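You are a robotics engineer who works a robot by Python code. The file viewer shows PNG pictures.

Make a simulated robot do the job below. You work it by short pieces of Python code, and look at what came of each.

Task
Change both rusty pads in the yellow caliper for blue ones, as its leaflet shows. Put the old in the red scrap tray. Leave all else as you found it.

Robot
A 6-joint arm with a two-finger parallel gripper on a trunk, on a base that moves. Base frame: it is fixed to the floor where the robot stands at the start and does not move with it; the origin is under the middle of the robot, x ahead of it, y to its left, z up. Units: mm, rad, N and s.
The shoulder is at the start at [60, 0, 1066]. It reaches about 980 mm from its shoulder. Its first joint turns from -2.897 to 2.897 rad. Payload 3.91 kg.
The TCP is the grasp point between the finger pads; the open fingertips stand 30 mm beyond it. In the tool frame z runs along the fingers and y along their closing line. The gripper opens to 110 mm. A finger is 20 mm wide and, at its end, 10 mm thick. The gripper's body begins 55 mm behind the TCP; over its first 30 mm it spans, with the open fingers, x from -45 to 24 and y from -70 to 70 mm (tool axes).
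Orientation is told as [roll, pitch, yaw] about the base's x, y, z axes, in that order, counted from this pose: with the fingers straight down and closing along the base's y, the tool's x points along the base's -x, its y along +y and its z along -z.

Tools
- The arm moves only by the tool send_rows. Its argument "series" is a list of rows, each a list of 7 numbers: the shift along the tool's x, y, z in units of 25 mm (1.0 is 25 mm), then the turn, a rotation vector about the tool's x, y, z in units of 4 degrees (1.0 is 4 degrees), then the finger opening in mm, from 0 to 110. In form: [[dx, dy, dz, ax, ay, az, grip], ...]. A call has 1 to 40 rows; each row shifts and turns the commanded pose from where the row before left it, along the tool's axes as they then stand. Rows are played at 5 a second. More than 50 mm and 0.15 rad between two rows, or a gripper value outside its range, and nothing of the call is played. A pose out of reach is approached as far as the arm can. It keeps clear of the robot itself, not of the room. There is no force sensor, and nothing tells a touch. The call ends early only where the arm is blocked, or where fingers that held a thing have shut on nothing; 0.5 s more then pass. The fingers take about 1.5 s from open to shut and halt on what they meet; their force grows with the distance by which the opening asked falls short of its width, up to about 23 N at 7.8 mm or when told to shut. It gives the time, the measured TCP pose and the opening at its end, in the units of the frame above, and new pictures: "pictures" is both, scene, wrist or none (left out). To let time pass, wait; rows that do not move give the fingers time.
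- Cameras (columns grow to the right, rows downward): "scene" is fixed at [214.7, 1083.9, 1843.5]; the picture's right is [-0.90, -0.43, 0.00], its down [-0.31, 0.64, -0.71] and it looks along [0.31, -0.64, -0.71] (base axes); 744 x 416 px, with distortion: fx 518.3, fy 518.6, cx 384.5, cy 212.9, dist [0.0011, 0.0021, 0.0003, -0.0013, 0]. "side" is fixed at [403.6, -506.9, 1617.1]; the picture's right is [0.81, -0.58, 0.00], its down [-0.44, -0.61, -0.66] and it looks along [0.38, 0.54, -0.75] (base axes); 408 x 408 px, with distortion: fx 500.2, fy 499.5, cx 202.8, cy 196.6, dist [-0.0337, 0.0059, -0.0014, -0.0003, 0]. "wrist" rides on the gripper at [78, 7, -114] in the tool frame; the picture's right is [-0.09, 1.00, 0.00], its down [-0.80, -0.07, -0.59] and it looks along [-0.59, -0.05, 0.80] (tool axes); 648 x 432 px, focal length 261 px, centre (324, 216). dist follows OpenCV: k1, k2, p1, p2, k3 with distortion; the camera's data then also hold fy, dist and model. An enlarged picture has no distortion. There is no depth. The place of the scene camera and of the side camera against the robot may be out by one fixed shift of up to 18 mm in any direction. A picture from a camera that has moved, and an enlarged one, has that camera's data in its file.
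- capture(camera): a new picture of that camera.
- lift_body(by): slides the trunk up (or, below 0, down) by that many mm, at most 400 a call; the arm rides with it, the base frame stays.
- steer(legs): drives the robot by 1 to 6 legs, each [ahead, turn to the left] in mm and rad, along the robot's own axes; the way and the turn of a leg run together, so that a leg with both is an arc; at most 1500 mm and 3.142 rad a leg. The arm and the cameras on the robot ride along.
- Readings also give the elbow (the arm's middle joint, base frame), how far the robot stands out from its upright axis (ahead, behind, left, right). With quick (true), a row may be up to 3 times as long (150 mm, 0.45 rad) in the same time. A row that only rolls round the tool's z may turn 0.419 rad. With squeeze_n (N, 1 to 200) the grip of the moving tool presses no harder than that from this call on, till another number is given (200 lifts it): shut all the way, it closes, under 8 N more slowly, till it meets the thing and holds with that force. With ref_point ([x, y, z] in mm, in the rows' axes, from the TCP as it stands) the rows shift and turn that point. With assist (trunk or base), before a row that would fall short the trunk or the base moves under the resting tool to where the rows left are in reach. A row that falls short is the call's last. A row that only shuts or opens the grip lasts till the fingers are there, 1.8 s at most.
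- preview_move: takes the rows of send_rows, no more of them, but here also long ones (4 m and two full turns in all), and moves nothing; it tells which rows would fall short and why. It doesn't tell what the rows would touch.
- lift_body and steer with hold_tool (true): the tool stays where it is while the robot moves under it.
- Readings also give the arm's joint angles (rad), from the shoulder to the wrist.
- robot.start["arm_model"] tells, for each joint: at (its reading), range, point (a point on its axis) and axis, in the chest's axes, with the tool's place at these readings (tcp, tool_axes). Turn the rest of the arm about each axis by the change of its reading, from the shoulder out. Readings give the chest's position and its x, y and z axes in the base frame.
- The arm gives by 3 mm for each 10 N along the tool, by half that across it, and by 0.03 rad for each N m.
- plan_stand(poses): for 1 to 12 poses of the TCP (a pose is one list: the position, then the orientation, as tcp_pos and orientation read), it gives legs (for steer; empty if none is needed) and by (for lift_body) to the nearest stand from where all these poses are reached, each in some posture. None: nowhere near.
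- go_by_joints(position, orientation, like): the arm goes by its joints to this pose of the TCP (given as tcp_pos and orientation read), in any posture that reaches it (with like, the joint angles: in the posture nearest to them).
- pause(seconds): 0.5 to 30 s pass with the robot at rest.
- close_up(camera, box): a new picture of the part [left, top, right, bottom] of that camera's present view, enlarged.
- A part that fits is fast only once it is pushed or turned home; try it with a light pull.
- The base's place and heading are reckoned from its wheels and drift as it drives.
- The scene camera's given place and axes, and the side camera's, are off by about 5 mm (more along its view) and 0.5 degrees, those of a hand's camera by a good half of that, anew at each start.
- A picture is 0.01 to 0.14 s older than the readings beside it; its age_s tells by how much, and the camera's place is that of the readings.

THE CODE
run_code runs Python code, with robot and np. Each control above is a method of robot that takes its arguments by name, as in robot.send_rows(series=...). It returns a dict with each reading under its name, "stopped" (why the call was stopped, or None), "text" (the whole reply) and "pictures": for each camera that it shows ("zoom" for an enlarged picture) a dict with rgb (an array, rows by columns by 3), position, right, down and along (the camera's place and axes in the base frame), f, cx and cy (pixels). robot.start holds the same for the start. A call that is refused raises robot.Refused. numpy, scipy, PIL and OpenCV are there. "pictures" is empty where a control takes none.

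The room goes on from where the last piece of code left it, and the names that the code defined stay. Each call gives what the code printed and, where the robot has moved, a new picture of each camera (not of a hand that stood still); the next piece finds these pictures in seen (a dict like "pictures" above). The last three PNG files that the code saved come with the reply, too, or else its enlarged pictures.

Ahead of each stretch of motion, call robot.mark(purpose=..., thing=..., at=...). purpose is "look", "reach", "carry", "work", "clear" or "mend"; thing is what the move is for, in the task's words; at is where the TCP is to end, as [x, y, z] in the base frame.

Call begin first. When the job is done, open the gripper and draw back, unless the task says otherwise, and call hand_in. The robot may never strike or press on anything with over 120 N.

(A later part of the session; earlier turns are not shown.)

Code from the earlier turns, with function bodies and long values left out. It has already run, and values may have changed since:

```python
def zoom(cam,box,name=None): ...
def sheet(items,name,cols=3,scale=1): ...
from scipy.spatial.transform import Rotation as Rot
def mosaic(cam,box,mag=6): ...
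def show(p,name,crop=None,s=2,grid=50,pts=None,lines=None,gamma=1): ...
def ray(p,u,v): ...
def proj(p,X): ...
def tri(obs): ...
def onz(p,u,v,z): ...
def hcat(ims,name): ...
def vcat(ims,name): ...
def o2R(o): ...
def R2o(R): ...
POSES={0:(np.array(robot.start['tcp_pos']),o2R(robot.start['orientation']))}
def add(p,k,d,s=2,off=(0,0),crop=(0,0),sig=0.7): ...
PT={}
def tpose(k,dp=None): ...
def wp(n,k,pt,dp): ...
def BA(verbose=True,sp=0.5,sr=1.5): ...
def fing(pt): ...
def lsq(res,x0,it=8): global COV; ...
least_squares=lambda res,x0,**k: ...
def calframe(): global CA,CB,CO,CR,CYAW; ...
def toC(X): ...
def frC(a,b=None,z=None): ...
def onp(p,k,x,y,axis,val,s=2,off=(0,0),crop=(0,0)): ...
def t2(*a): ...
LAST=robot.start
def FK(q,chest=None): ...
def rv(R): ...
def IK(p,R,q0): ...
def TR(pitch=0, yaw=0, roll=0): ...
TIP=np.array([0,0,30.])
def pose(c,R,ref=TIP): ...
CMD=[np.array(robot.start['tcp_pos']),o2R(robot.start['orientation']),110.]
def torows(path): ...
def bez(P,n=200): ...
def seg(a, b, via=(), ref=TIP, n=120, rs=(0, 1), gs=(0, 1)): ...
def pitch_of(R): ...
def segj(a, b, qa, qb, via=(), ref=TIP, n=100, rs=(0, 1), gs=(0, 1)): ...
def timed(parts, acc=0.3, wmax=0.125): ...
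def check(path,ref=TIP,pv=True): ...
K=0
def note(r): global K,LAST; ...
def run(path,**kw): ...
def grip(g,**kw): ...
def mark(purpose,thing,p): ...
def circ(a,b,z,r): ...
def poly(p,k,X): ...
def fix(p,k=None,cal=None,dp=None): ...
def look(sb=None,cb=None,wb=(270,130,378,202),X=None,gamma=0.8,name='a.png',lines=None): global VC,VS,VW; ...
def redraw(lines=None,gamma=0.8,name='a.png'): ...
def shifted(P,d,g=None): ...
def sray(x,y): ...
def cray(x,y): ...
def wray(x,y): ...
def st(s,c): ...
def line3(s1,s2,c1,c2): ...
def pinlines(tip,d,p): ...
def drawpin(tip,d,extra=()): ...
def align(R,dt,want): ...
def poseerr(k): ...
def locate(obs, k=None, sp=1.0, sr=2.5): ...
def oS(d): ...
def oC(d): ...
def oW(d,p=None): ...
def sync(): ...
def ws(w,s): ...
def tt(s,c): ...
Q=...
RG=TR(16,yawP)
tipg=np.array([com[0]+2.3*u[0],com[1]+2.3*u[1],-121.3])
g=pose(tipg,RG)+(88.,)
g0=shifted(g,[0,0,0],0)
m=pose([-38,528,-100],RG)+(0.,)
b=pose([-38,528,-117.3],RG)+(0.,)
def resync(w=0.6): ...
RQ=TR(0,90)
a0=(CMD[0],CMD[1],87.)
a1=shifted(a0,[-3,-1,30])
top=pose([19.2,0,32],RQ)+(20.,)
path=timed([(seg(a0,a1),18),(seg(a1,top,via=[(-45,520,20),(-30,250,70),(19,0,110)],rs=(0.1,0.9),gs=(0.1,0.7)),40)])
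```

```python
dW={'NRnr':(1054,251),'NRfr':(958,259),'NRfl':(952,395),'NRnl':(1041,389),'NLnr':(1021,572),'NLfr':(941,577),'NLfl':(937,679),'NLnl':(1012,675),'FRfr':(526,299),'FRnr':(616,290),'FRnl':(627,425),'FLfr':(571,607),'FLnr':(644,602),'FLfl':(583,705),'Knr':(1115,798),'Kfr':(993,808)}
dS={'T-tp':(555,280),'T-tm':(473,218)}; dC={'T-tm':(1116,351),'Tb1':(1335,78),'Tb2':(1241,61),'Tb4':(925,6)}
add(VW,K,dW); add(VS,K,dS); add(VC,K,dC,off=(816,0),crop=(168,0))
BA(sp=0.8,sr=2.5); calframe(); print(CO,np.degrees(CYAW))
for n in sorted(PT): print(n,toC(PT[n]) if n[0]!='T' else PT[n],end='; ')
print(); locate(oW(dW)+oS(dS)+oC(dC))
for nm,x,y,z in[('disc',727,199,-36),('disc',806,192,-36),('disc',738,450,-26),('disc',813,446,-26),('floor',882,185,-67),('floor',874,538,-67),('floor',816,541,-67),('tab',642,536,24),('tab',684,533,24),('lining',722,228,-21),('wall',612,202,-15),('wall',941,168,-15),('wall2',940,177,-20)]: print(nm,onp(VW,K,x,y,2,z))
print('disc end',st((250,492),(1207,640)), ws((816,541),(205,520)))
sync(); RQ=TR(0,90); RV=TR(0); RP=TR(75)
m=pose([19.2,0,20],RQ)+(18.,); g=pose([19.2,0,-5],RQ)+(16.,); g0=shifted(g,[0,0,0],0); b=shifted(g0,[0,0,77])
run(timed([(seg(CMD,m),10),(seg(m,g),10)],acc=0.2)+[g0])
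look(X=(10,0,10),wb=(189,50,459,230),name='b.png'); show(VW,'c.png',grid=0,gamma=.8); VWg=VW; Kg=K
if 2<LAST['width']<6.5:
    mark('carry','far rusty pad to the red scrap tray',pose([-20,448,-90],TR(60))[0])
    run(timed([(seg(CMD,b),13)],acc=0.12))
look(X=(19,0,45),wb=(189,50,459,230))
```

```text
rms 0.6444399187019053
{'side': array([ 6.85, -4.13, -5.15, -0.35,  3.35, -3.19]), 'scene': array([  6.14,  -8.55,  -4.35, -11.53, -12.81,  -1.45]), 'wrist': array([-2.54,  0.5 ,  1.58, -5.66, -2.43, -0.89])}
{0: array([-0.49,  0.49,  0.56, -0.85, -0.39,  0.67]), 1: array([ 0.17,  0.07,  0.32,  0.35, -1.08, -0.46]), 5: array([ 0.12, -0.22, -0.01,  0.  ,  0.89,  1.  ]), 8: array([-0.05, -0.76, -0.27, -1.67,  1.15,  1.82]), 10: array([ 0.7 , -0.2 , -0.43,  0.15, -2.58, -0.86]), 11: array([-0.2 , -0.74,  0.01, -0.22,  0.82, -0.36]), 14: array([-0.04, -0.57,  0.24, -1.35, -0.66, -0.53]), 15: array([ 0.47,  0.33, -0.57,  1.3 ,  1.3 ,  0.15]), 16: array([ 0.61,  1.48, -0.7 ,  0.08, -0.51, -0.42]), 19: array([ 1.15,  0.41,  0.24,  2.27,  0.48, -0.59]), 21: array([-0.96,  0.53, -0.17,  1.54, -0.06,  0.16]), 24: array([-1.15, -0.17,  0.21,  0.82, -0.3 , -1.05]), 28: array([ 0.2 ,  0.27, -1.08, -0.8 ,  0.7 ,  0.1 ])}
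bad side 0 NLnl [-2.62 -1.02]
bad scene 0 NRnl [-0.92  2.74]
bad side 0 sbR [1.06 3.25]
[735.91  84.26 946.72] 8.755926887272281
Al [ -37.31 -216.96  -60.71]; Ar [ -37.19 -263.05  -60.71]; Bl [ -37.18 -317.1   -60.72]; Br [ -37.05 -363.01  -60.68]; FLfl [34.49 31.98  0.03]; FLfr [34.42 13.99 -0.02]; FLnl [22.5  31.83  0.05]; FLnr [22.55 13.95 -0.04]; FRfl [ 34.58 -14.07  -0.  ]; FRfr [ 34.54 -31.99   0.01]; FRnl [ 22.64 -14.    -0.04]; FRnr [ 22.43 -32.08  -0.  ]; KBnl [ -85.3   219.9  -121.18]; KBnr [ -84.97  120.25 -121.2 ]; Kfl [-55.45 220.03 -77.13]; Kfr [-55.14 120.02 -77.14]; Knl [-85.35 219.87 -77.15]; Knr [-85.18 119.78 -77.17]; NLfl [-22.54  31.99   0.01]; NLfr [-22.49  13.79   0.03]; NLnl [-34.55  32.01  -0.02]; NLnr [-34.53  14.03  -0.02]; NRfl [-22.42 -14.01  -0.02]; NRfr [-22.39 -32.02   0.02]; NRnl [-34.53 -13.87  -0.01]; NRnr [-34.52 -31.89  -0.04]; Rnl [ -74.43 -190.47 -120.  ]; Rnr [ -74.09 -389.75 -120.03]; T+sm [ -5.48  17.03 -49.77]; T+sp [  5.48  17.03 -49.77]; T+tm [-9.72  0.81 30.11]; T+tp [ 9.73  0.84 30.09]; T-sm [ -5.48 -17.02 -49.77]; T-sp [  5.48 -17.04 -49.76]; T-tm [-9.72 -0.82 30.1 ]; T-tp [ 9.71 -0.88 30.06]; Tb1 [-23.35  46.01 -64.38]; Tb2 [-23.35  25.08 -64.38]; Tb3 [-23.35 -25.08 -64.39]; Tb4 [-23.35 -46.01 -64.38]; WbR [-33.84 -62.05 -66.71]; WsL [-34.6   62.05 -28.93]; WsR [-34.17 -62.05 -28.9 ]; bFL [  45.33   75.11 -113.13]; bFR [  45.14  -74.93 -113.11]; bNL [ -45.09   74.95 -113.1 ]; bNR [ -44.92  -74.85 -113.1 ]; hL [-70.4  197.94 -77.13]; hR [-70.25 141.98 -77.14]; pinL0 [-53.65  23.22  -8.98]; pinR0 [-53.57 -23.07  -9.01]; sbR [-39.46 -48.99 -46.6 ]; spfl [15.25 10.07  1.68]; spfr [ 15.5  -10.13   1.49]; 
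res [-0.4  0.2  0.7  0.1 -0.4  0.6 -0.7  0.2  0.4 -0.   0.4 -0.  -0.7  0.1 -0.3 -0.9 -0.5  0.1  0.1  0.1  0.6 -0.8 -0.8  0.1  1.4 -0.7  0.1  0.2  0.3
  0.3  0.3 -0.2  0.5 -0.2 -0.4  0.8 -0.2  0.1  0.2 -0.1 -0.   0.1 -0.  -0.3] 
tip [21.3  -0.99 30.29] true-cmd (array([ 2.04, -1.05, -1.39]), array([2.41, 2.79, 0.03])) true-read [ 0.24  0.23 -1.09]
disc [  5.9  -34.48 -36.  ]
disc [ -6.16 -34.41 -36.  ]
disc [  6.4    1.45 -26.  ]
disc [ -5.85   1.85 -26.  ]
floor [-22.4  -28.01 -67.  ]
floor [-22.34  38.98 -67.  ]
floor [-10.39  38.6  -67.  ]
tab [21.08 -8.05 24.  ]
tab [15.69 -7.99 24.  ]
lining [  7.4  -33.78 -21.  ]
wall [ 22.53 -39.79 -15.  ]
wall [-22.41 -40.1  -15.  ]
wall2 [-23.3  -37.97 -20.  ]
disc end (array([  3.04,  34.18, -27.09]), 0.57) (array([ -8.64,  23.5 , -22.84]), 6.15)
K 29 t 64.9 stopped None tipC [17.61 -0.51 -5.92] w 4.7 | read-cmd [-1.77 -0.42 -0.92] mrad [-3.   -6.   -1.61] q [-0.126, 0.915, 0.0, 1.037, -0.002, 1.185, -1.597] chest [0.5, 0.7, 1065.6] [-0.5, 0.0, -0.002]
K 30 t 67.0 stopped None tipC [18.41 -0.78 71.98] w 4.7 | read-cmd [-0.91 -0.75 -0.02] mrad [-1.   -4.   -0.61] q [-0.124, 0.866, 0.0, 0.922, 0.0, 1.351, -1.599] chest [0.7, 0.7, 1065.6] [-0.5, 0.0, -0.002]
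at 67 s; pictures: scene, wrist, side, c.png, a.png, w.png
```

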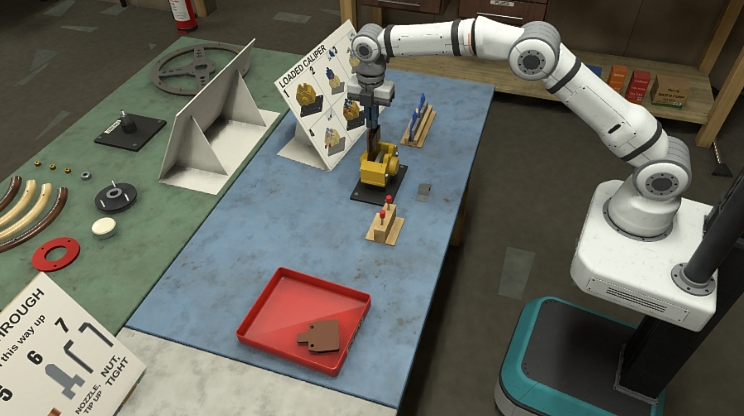

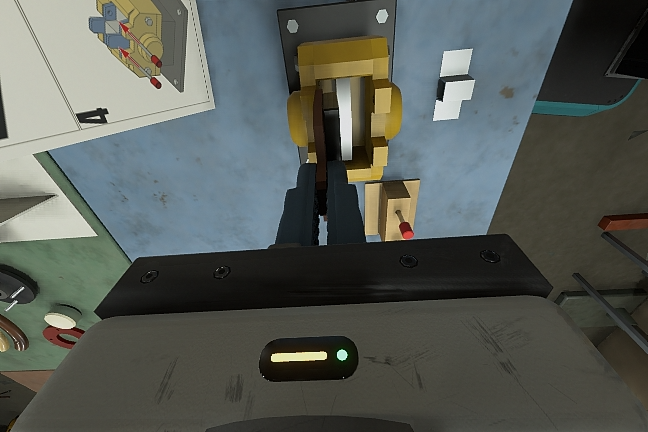

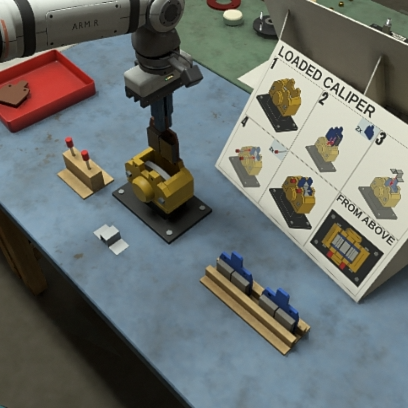

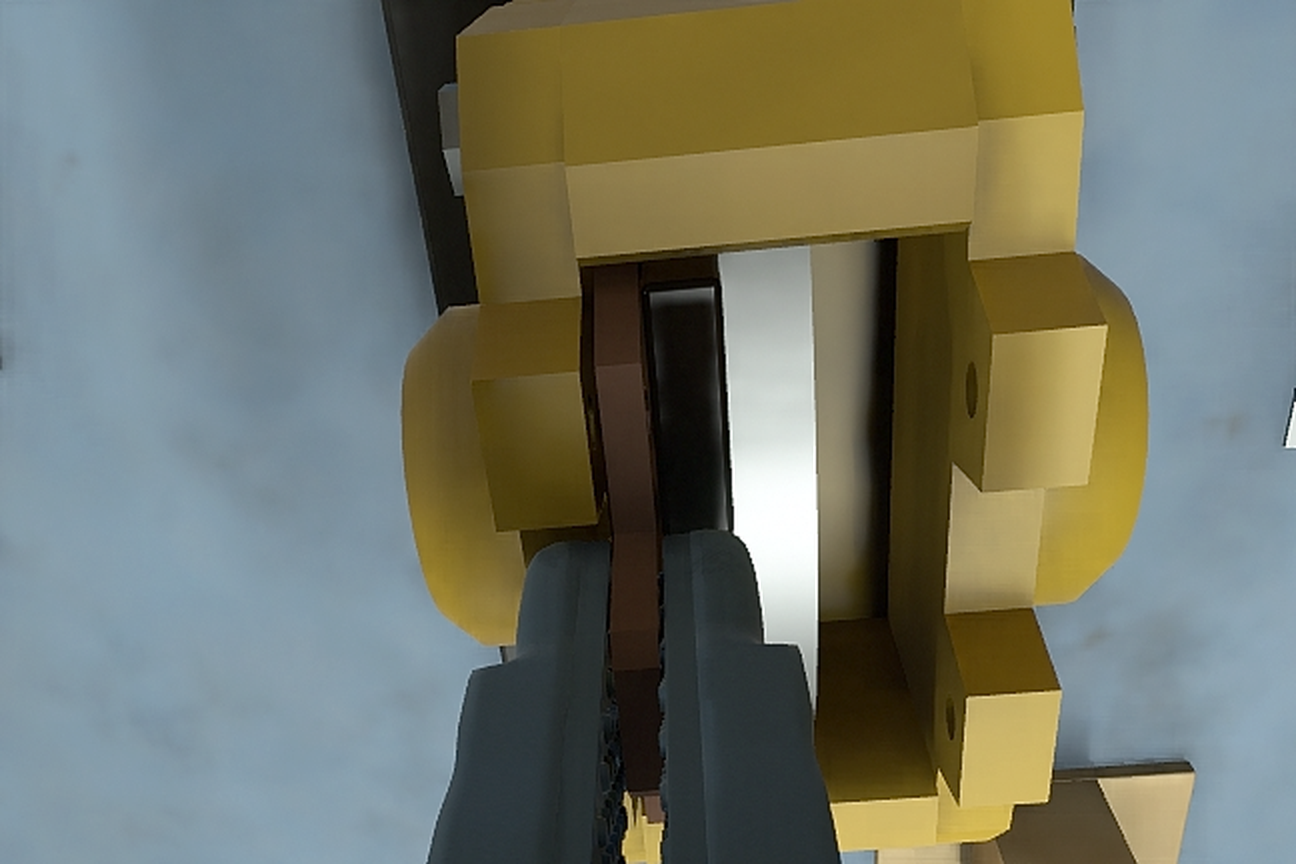

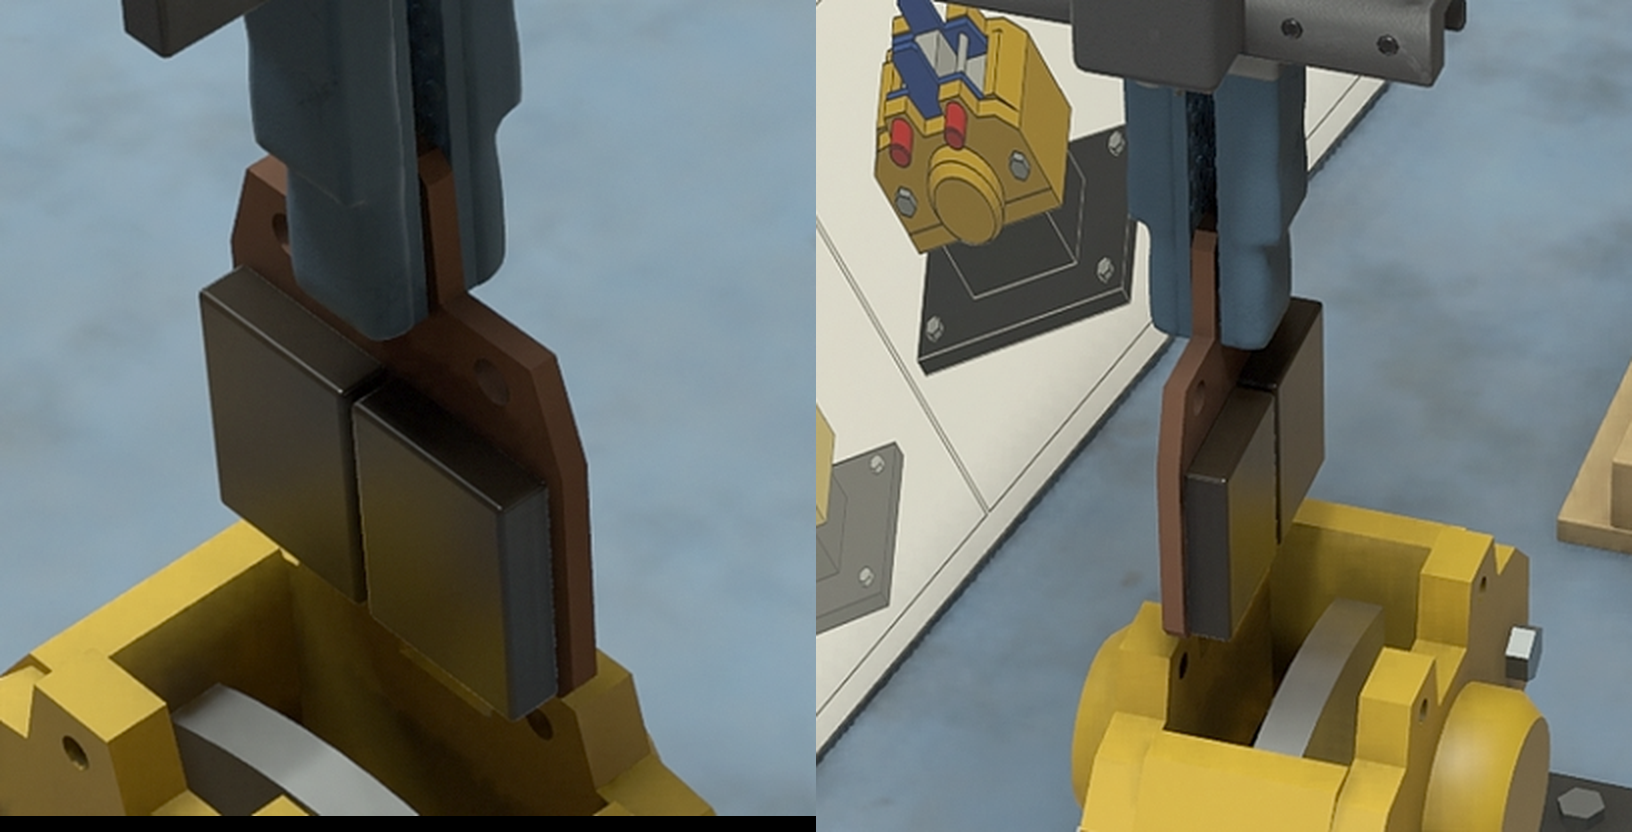

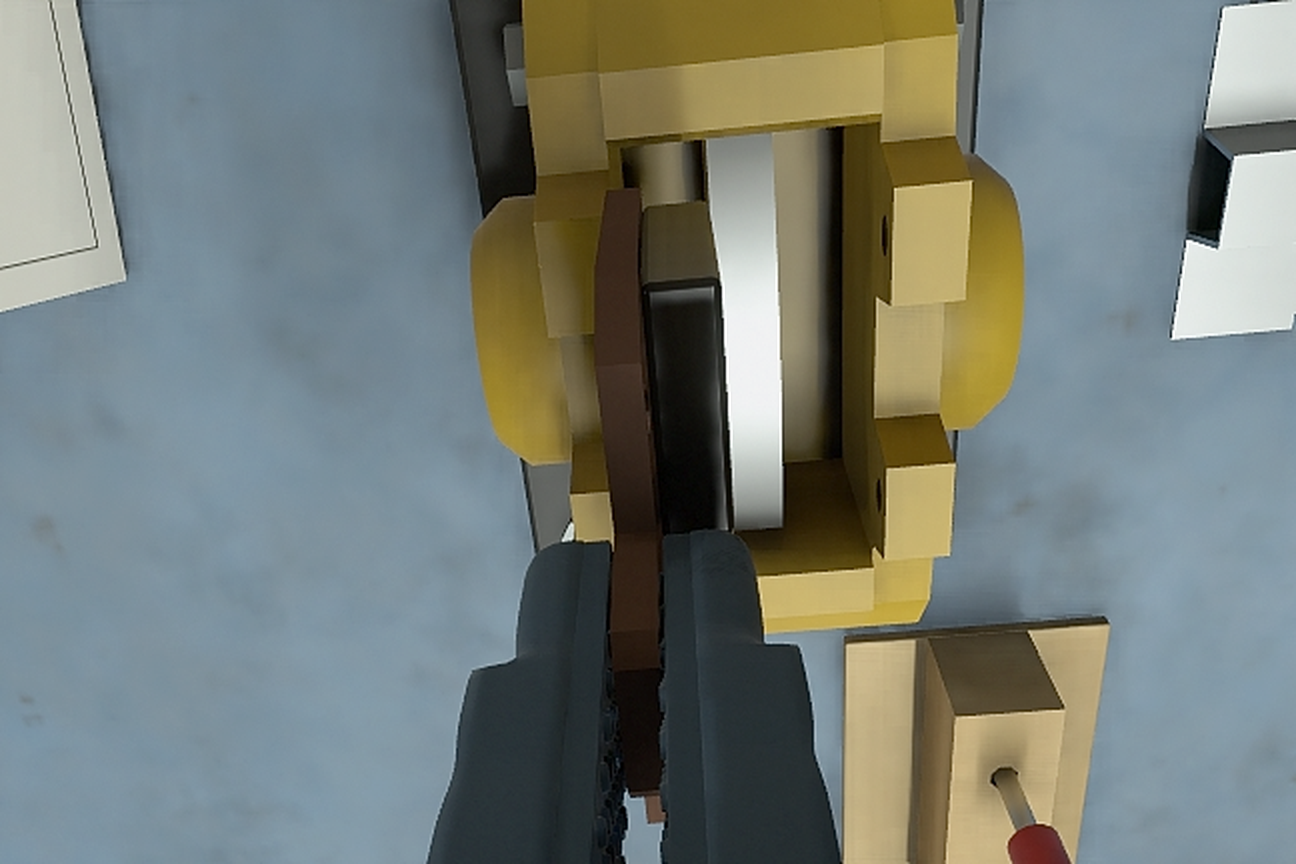

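```python
locate(oW({'NRnr':(972,181),'NRfr':(893,186),'NRfl':(890,305),'NRnl':(965,299),'NLnr':(955,462),'NLfr':(886,466),'NLfl':(884,559),'NLnl':(950,555),'FRfr':(534,223),'FLfr':(570,493),'Knr':(1064,709),'Kfr':(954,717)})+oC({'Tb1':(1388,45),'Tb2':(1291,28)})); sync(); VWhold=VW
EDGE=np.array([0,11.5,91.]); RL=TR(62,5)@Rot.from_euler('z',-90,degrees=True).as_matrix()
print(rv(TR(0,0)@Rot.from_euler('z',-90,degrees=True).as_matrix()@RQ.T))
m=pose([98,458,-108],RL,EDGE)+(0.,); b=pose([98,458,-121.5],RL,EDGE)+(0.,)
path=timed([(seg(CMD,m,via=[(5,100,25),(20,330,-10),(98,458,-20)],ref=EDGE,rs=(0.2,0.95)),27),(seg(m,b),6)],acc=0.15,wmax=0.07); check(path,EDGE)
```

```text
res [-0.4 -0.2  0.2  0.7  0.2  0.4 -0.4  0.7 -0.3  0.2  0.3  0.4  0.2  0.3 -0.6 -0.3 -0.3 -1.3  0.1  0.   0.8 -0.6  0.6 -0.4 -0.2  0.1 -0.1  0.1] 
tip [18.85 -0.07 72.59] true-cmd (array([-0.35, -0.07,  0.59]), array([-1.26, -3.3 ,  0.78])) true-read [0.46 0.71 0.61]
[0. 0. 0.]
[ 7.  3. 12.] 0 0 [-0.13  0.86  0.    0.92 -0.    1.35 -1.6 ] 0.0
[ 7. 11. 13.] 0 0 [-0.14  0.86  0.    0.92 -0.    1.35 -1.58] 0.0
[ 7. 25. 14.] 0 0 [-0.16  0.86  0.    0.92 -0.    1.36 -1.56] 0.0
[ 8. 45. 14.] 0 0 [-0.19  0.87  0.    0.91 -0.    1.36 -1.53] 0.0
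[ 9. 71. 14.] 0 0 [-0.23  0.87  0.    0.9  -0.    1.37 -1.5 ] 0.0
[10. 97. 13.] 0 0 [-0.26  0.89  0.    0.87 -0.    1.38 -1.46] 0.0
[ 12. 121.  12.] 2 0 [-0.3   0.86  0.    0.92 -0.01  1.31 -1.43] 0.0
[ 15. 147.  10.] 6 0 [-0.34  0.83  0.    1.   -0.02  1.21 -1.39] 0.0
[ 18. 174.   7.] 9 0 [-0.38  0.8   0.    1.06 -0.03  1.12 -1.35] 0.0
[ 22. 200.   5.] 13 0 [-0.42  0.78  0.    1.11 -0.06  1.04 -1.3 ] 0.0
[ 26. 226.   1.] 16 0 [-0.46  0.77  0.    1.15 -0.09  0.95 -1.24] 0.0
[ 31. 253.  -2.] 20 0 [-0.5   0.77  0.    1.18 -0.13  0.87 -1.18] 0.0
[ 37. 279.  -6.] 23 0 [-0.54  0.77  0.    1.2  -0.18  0.8  -1.11] 0.0
[ 43. 305. -11.] 27 0 [-0.58  0.78  0.    1.21 -0.25  0.72 -1.02] 0.0
[ 50. 330. -16.] 30 0 [-0.62  0.8   0.    1.22 -0.34  0.65 -0.92] 0.0
[ 57. 355. -22.] 34 0 [-0.66  0.82  0.    1.23 -0.45  0.59 -0.79] 0.0
[ 64. 377. -29.] 38 0 [-0.7   0.84  0.    1.23 -0.59  0.53 -0.64] 0.0
[ 71. 397. -36.] 42 0 [-0.73  0.87  0.    1.23 -0.76  0.49 -0.47] 0.0
[ 78. 415. -45.] 46 0 [-0.75  0.91  0.    1.23 -0.96  0.46 -0.26] 0.0
[ 84. 429. -54.] 50 0 [-0.78  0.94  0.    1.23 -1.19  0.44 -0.04] 0.0
[ 89. 441. -65.] 54 0 [-0.8   0.98  0.    1.23 -1.43  0.45  0.2 ] 0.0
[ 94. 450. -76.] 58 0 [-0.81  1.02  0.    1.24 -1.65  0.48  0.42] 0.0
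[ 96. 455. -87.] 61 0 [-0.82  1.05  0.    1.25 -1.81  0.51  0.58] 0.0
[ 98. 457. -97.] 62 0 [-0.82  1.08  0.    1.24 -1.88  0.54  0.66] 0.0
[  98.  458. -107.] 62 0 [-0.82  1.1   0.    1.23 -1.89  0.54  0.67] 0.0
[  98.  458. -113.] 62 0 [-0.82  1.11  0.    1.23 -1.91  0.54  0.69] 0.0
[  98.  458. -119.] 62 0 [-0.82  1.12  0.    1.22 -1.92  0.54  0.7 ] 0.0
[  98.  458. -121.] 62 0 [-0.82  1.12  0.    1.22 -1.92  0.54  0.7 ] 0.0
every row is in reach
at 67 s; pictures: scene, wrist, side
```

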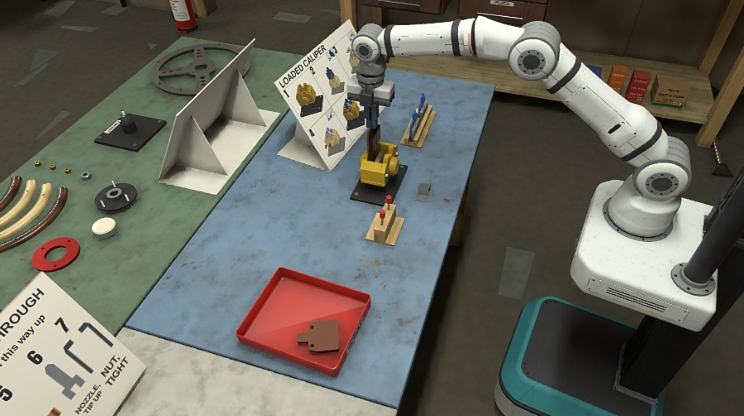

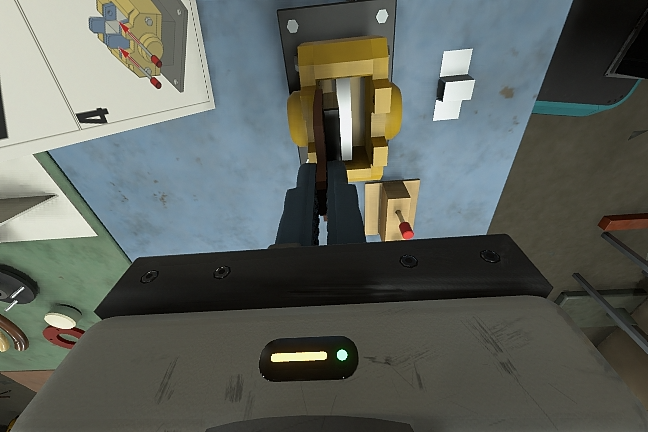

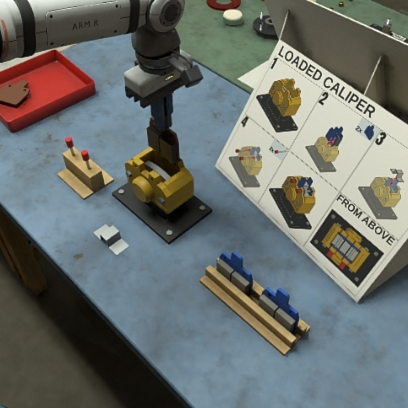

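```python
run(path)
look(X=(40,455,-90),wb=(189,50,459,230))
TS2=mosaic('side',[0,20,136,156],3); TC2=mosaic('scene',[200,235,448,373.6],3)
hcat([show(TS2,None,grid=0),show(TC2,None,crop=(80,0,650,416),grid=0)],'c.png')
```

```text
K 31 t 73.6 stopped None tipC [ 49.41 453.89 -82.48] w 4.7 | read-cmd [-0.33  0.13  0.2 ] mrad [ 0.08 -0.89 -0.88] q [-0.826, 1.121, 0.0, 1.222, -1.918, 0.546, 0.702] chest [0.6, 0.7, 1065.6] [-0.5, 0.0, -0.002]
at 74 s; pictures: scene, wrist, side, a.png, w.png, c.png
```

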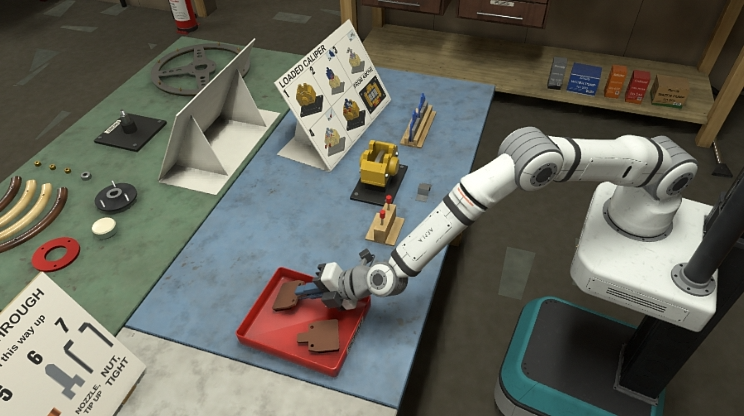

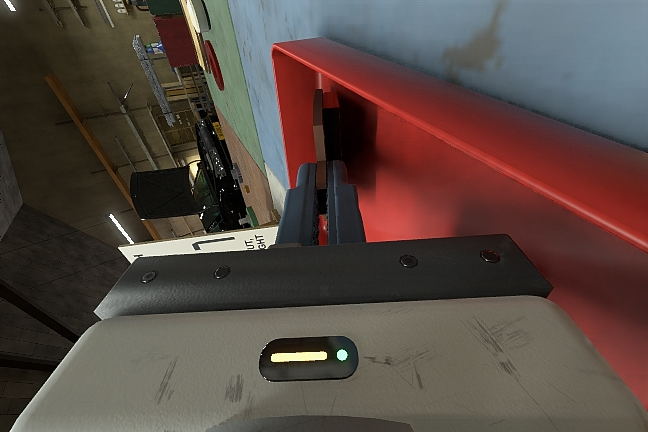

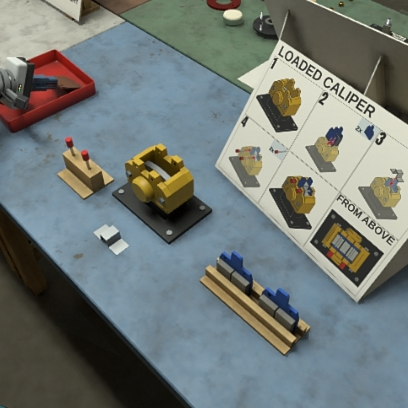

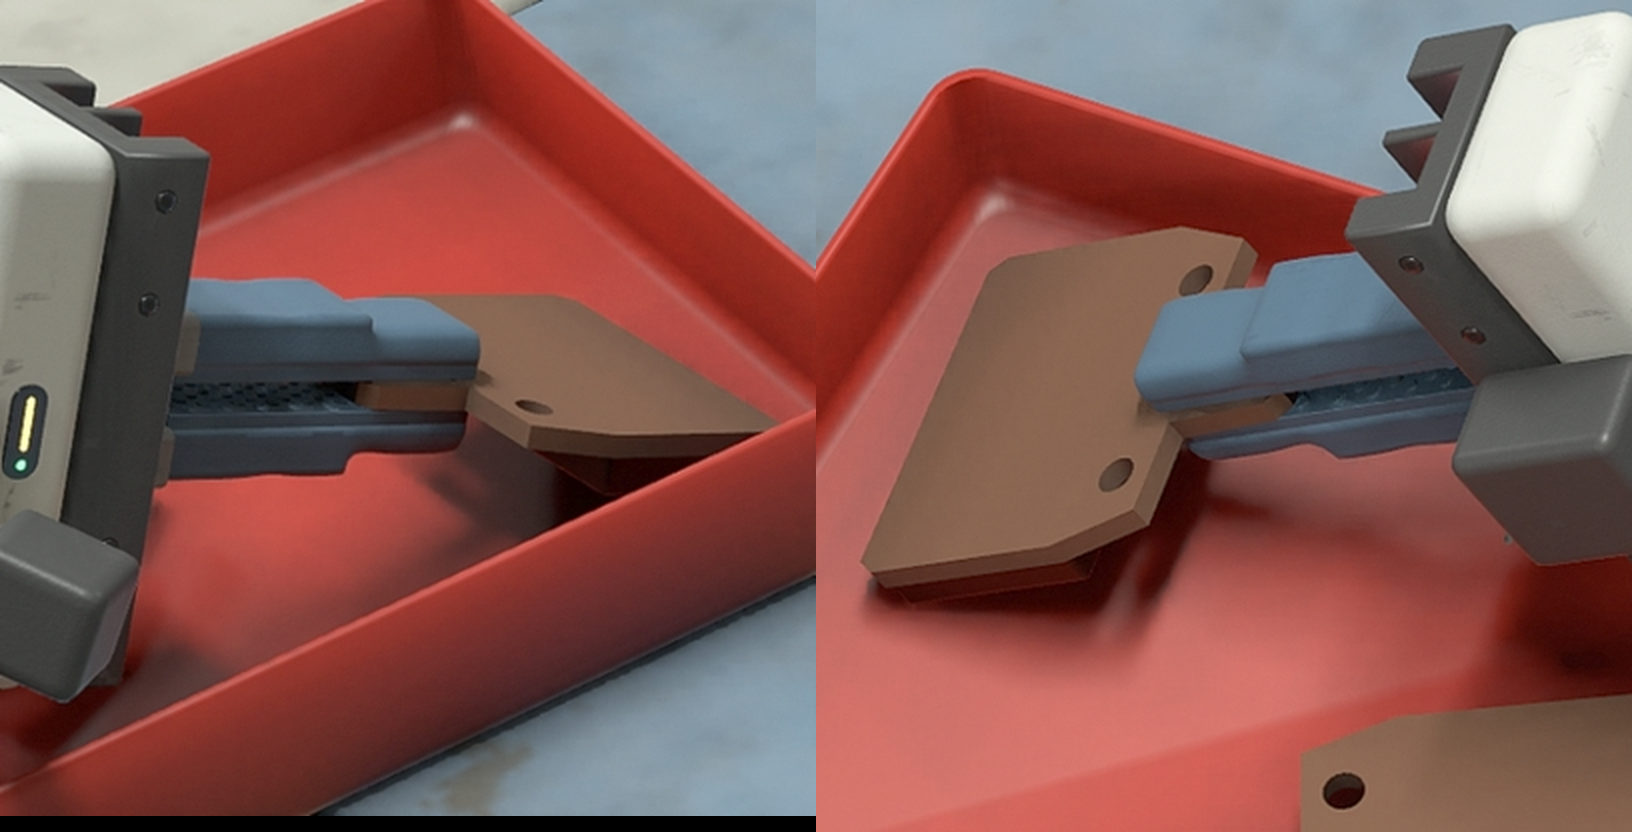

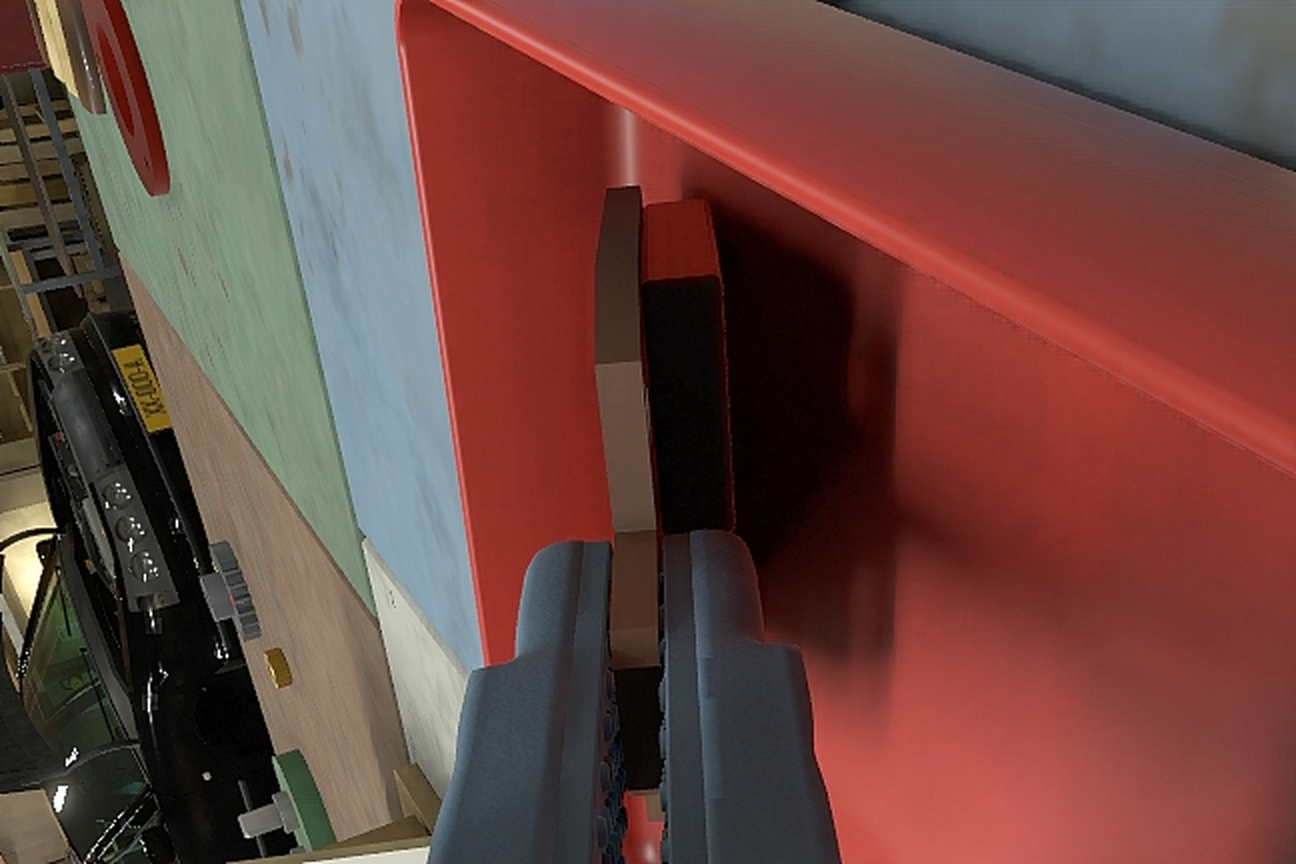

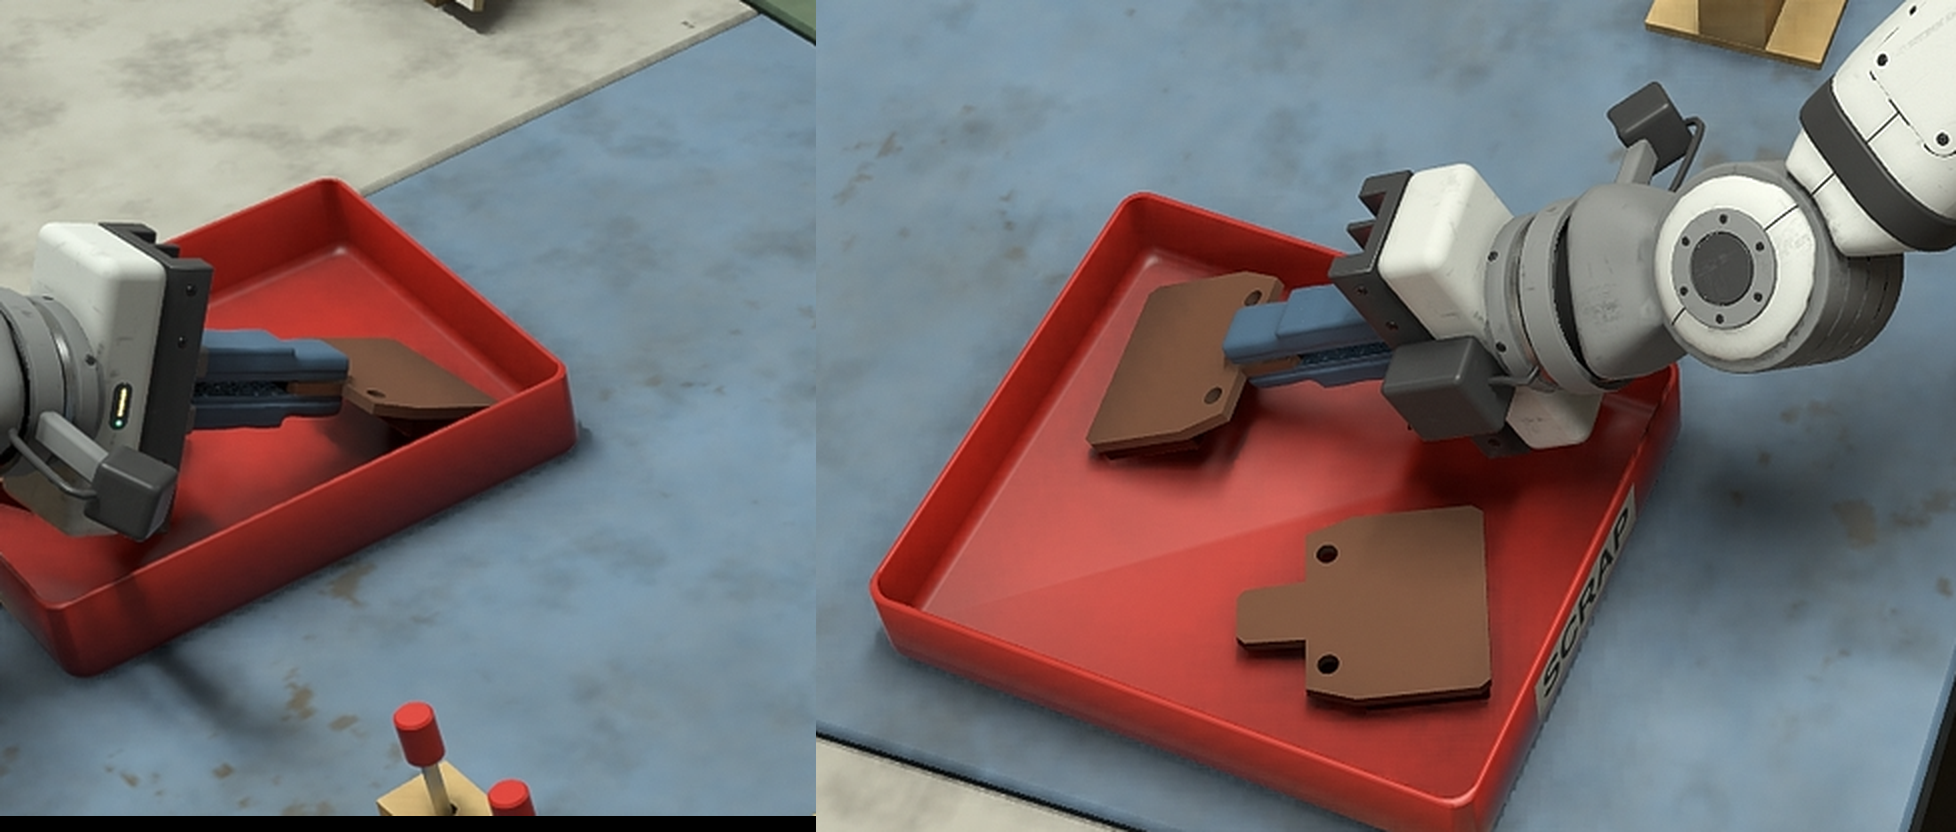

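```python
resync()
a0=(CMD[0],CMD[1],44.); a1=shifted(a0,[-35,-3,15]); 
PA=np.array([-34.8,-240.0,-28.5]); PB=np.array([-34.7,-340.05,-28.5])
top=pose(PA+[0,0,8],RQ)+(20.,)
t1=toC(a1[0]+a1[1]@TIP)
mid=pose([-15,330,40],TR(25,2)@Rot.from_euler('z',-90,degrees=True).as_matrix())+(30.,)
d1=seg(a1,mid,via=[t1+[-20,-2,25],(-10,420,25)]); d2=seg(mid,top,via=[(-22,200,62),(-35,-230,85),(-34.8,-240,40)],rs=(0,0.45),gs=(0,0.3))
path=timed([(seg(a0,a1),12),(d1,22),(d2,42)],acc=0.25,wmax=0.09); check(path,pv=False)
mark('clear','far rusty pad in the scrap tray',a1[0]); grip(44)
mark('reach','first blue pad in the rack',pose(PA+[0,0,-29],RQ)[0]); run(path)
look(X=PA+[0,0,-10],wb=(189,50,459,230))
TC2=mosaic('scene',[200,255,448,393.6],3); show(TC2,'c.png',grid=0,s=1.5)
```

```text
[ 45. 453. -81.] 62 44 [-0.83  1.11  0.    1.24 -1.93  0.55  0.72] 0.0
[ 35. 453. -76.] 62 44 [-0.84  1.08  0.    1.29 -1.95  0.56  0.75] 0.0
[ 24. 452. -72.] 62 44 [-0.85  1.06  0.    1.33 -1.97  0.58  0.78] 0.0
[ 14. 451. -67.] 62 44 [-0.85  1.03  0.    1.37 -1.97  0.58  0.79] 0.0
[ 10. 450. -60.] 59 43 [-0.85  1.    0.    1.38 -1.86  0.54  0.69] 0.0
[  4. 446. -48.] 54 41 [-0.85  0.96  0.    1.38 -1.66  0.49  0.49] 0.0
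[ -1. 438. -31.] 49 39 [-0.83  0.91  0.    1.37 -1.38  0.46  0.21] 0.0
[ -5. 427. -15.] 45 37 [-0.81  0.87  0.    1.36 -1.09  0.46 -0.07] 0.0
[ -8. 414.   0.] 40 36 [-0.79  0.83  0.    1.35 -0.85  0.49 -0.32] 0.0
[-10. 398.  13.] 37 34 [-0.76  0.8   0.    1.33 -0.66  0.54 -0.52] 0.0
[-12. 380.  24.] 33 33 [-0.73  0.78  0.    1.32 -0.51  0.59 -0.67] 0.0
[-13. 360.  32.] 29 32 [-0.7   0.76  0.    1.32 -0.4   0.65 -0.79] 0.0
[-14. 340.  38.] 26 31 [-0.66  0.75  0.    1.31 -0.32  0.7  -0.89] 0.0
[-16. 316.  42.] 24 29 [-0.63  0.73  0.    1.31 -0.26  0.74 -0.97] 0.0
[-17. 284.  46.] 21 28 [-0.58  0.7   0.    1.33 -0.2   0.77 -1.06] 0.0
[-19. 244.  50.] 18 26 [-0.51  0.68  0.    1.36 -0.14  0.81 -1.15] 0.0
[-20. 203.  54.] 16 24 [-0.45  0.66  0.    1.37 -0.09  0.85 -1.24] 0.0
[-22. 162.  57.] 13 23 [-0.38  0.65  0.    1.38 -0.06  0.89 -1.33] 0.0
[-23. 121.  59.] 11 21 [-0.31  0.65  0.    1.37 -0.03  0.94 -1.41] 0.0
[-25.  81.  60.] 8 20 [-0.25  0.65  0.    1.35 -0.01  0.99 -1.48] 0.0
[-26.  40.  61.] 6 20 [-0.18  0.66  0.    1.32 -0.    1.05 -1.55] 0.0
[-28.  -1.  62.] 3 20 [-0.12  0.69  0.    1.28  0.    1.12 -1.61] 0.0
[-29. -42.  61.] 1 20 [-0.06  0.72  0.    1.22  0.    1.19 -1.67] 0.0
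[-30. -82.  59.] 0 20 [ 0.    0.74  0.    1.19  0.    1.21 -1.73] 0.0
[ -31. -123.   56.] 0 20 [ 0.06  0.76  0.    1.16  0.    1.22 -1.79] 0.0
[ -33. -163.   49.] 0 20 [ 0.12  0.79  0.    1.12  0.    1.23 -1.85] 0.0
[ -34. -202.   38.] 0 20 [ 0.18  0.83  0.    1.07  0.    1.23 -1.9 ] 0.0
[ -35. -229.   20.] 0 20 [ 0.22  0.88  0.    1.04 -0.    1.22 -1.94] 0.0
[ -35. -239.   -2.] 0 20 [ 0.23  0.91  0.    1.05 -0.    1.19 -1.95] 0.0
[ -35. -240.  -16.] 0 20 [ 0.23  0.92  0.    1.06 -0.    1.16 -1.95] 0.0
[ -35. -240.  -20.] 0 20 [ 0.23  0.93  0.    1.06 -0.    1.15 -1.95] 0.0
K 32 t 74.6 stopped None tipC [ 49.26 454.44 -82.24] w 44.2 | read-cmd [-0.25  0.58  0.38] mrad [-0.1   1.1   0.12] q [-0.826, 1.121, 0.0, 1.22, -1.913, 0.546, 0.696] chest [0.4, 0.7, 1065.6] [-0.5, 0.0, -0.002]
K 33 t 81.2 stopped None tipC [ -34.79 -239.99  -20.62] w 19.8 | read-cmd [-0.05 -0.05 -0.12] mrad [ 2.   -2.    2.38] q [0.23, 0.925, 0.0, 1.063, 0.002, 1.154, -1.958] chest [0.4, 0.6, 1065.6] [-0.5, 0.0, -0.002]
at 81 s; pictures: scene, wrist, side, a.png, w.png, c.png
```

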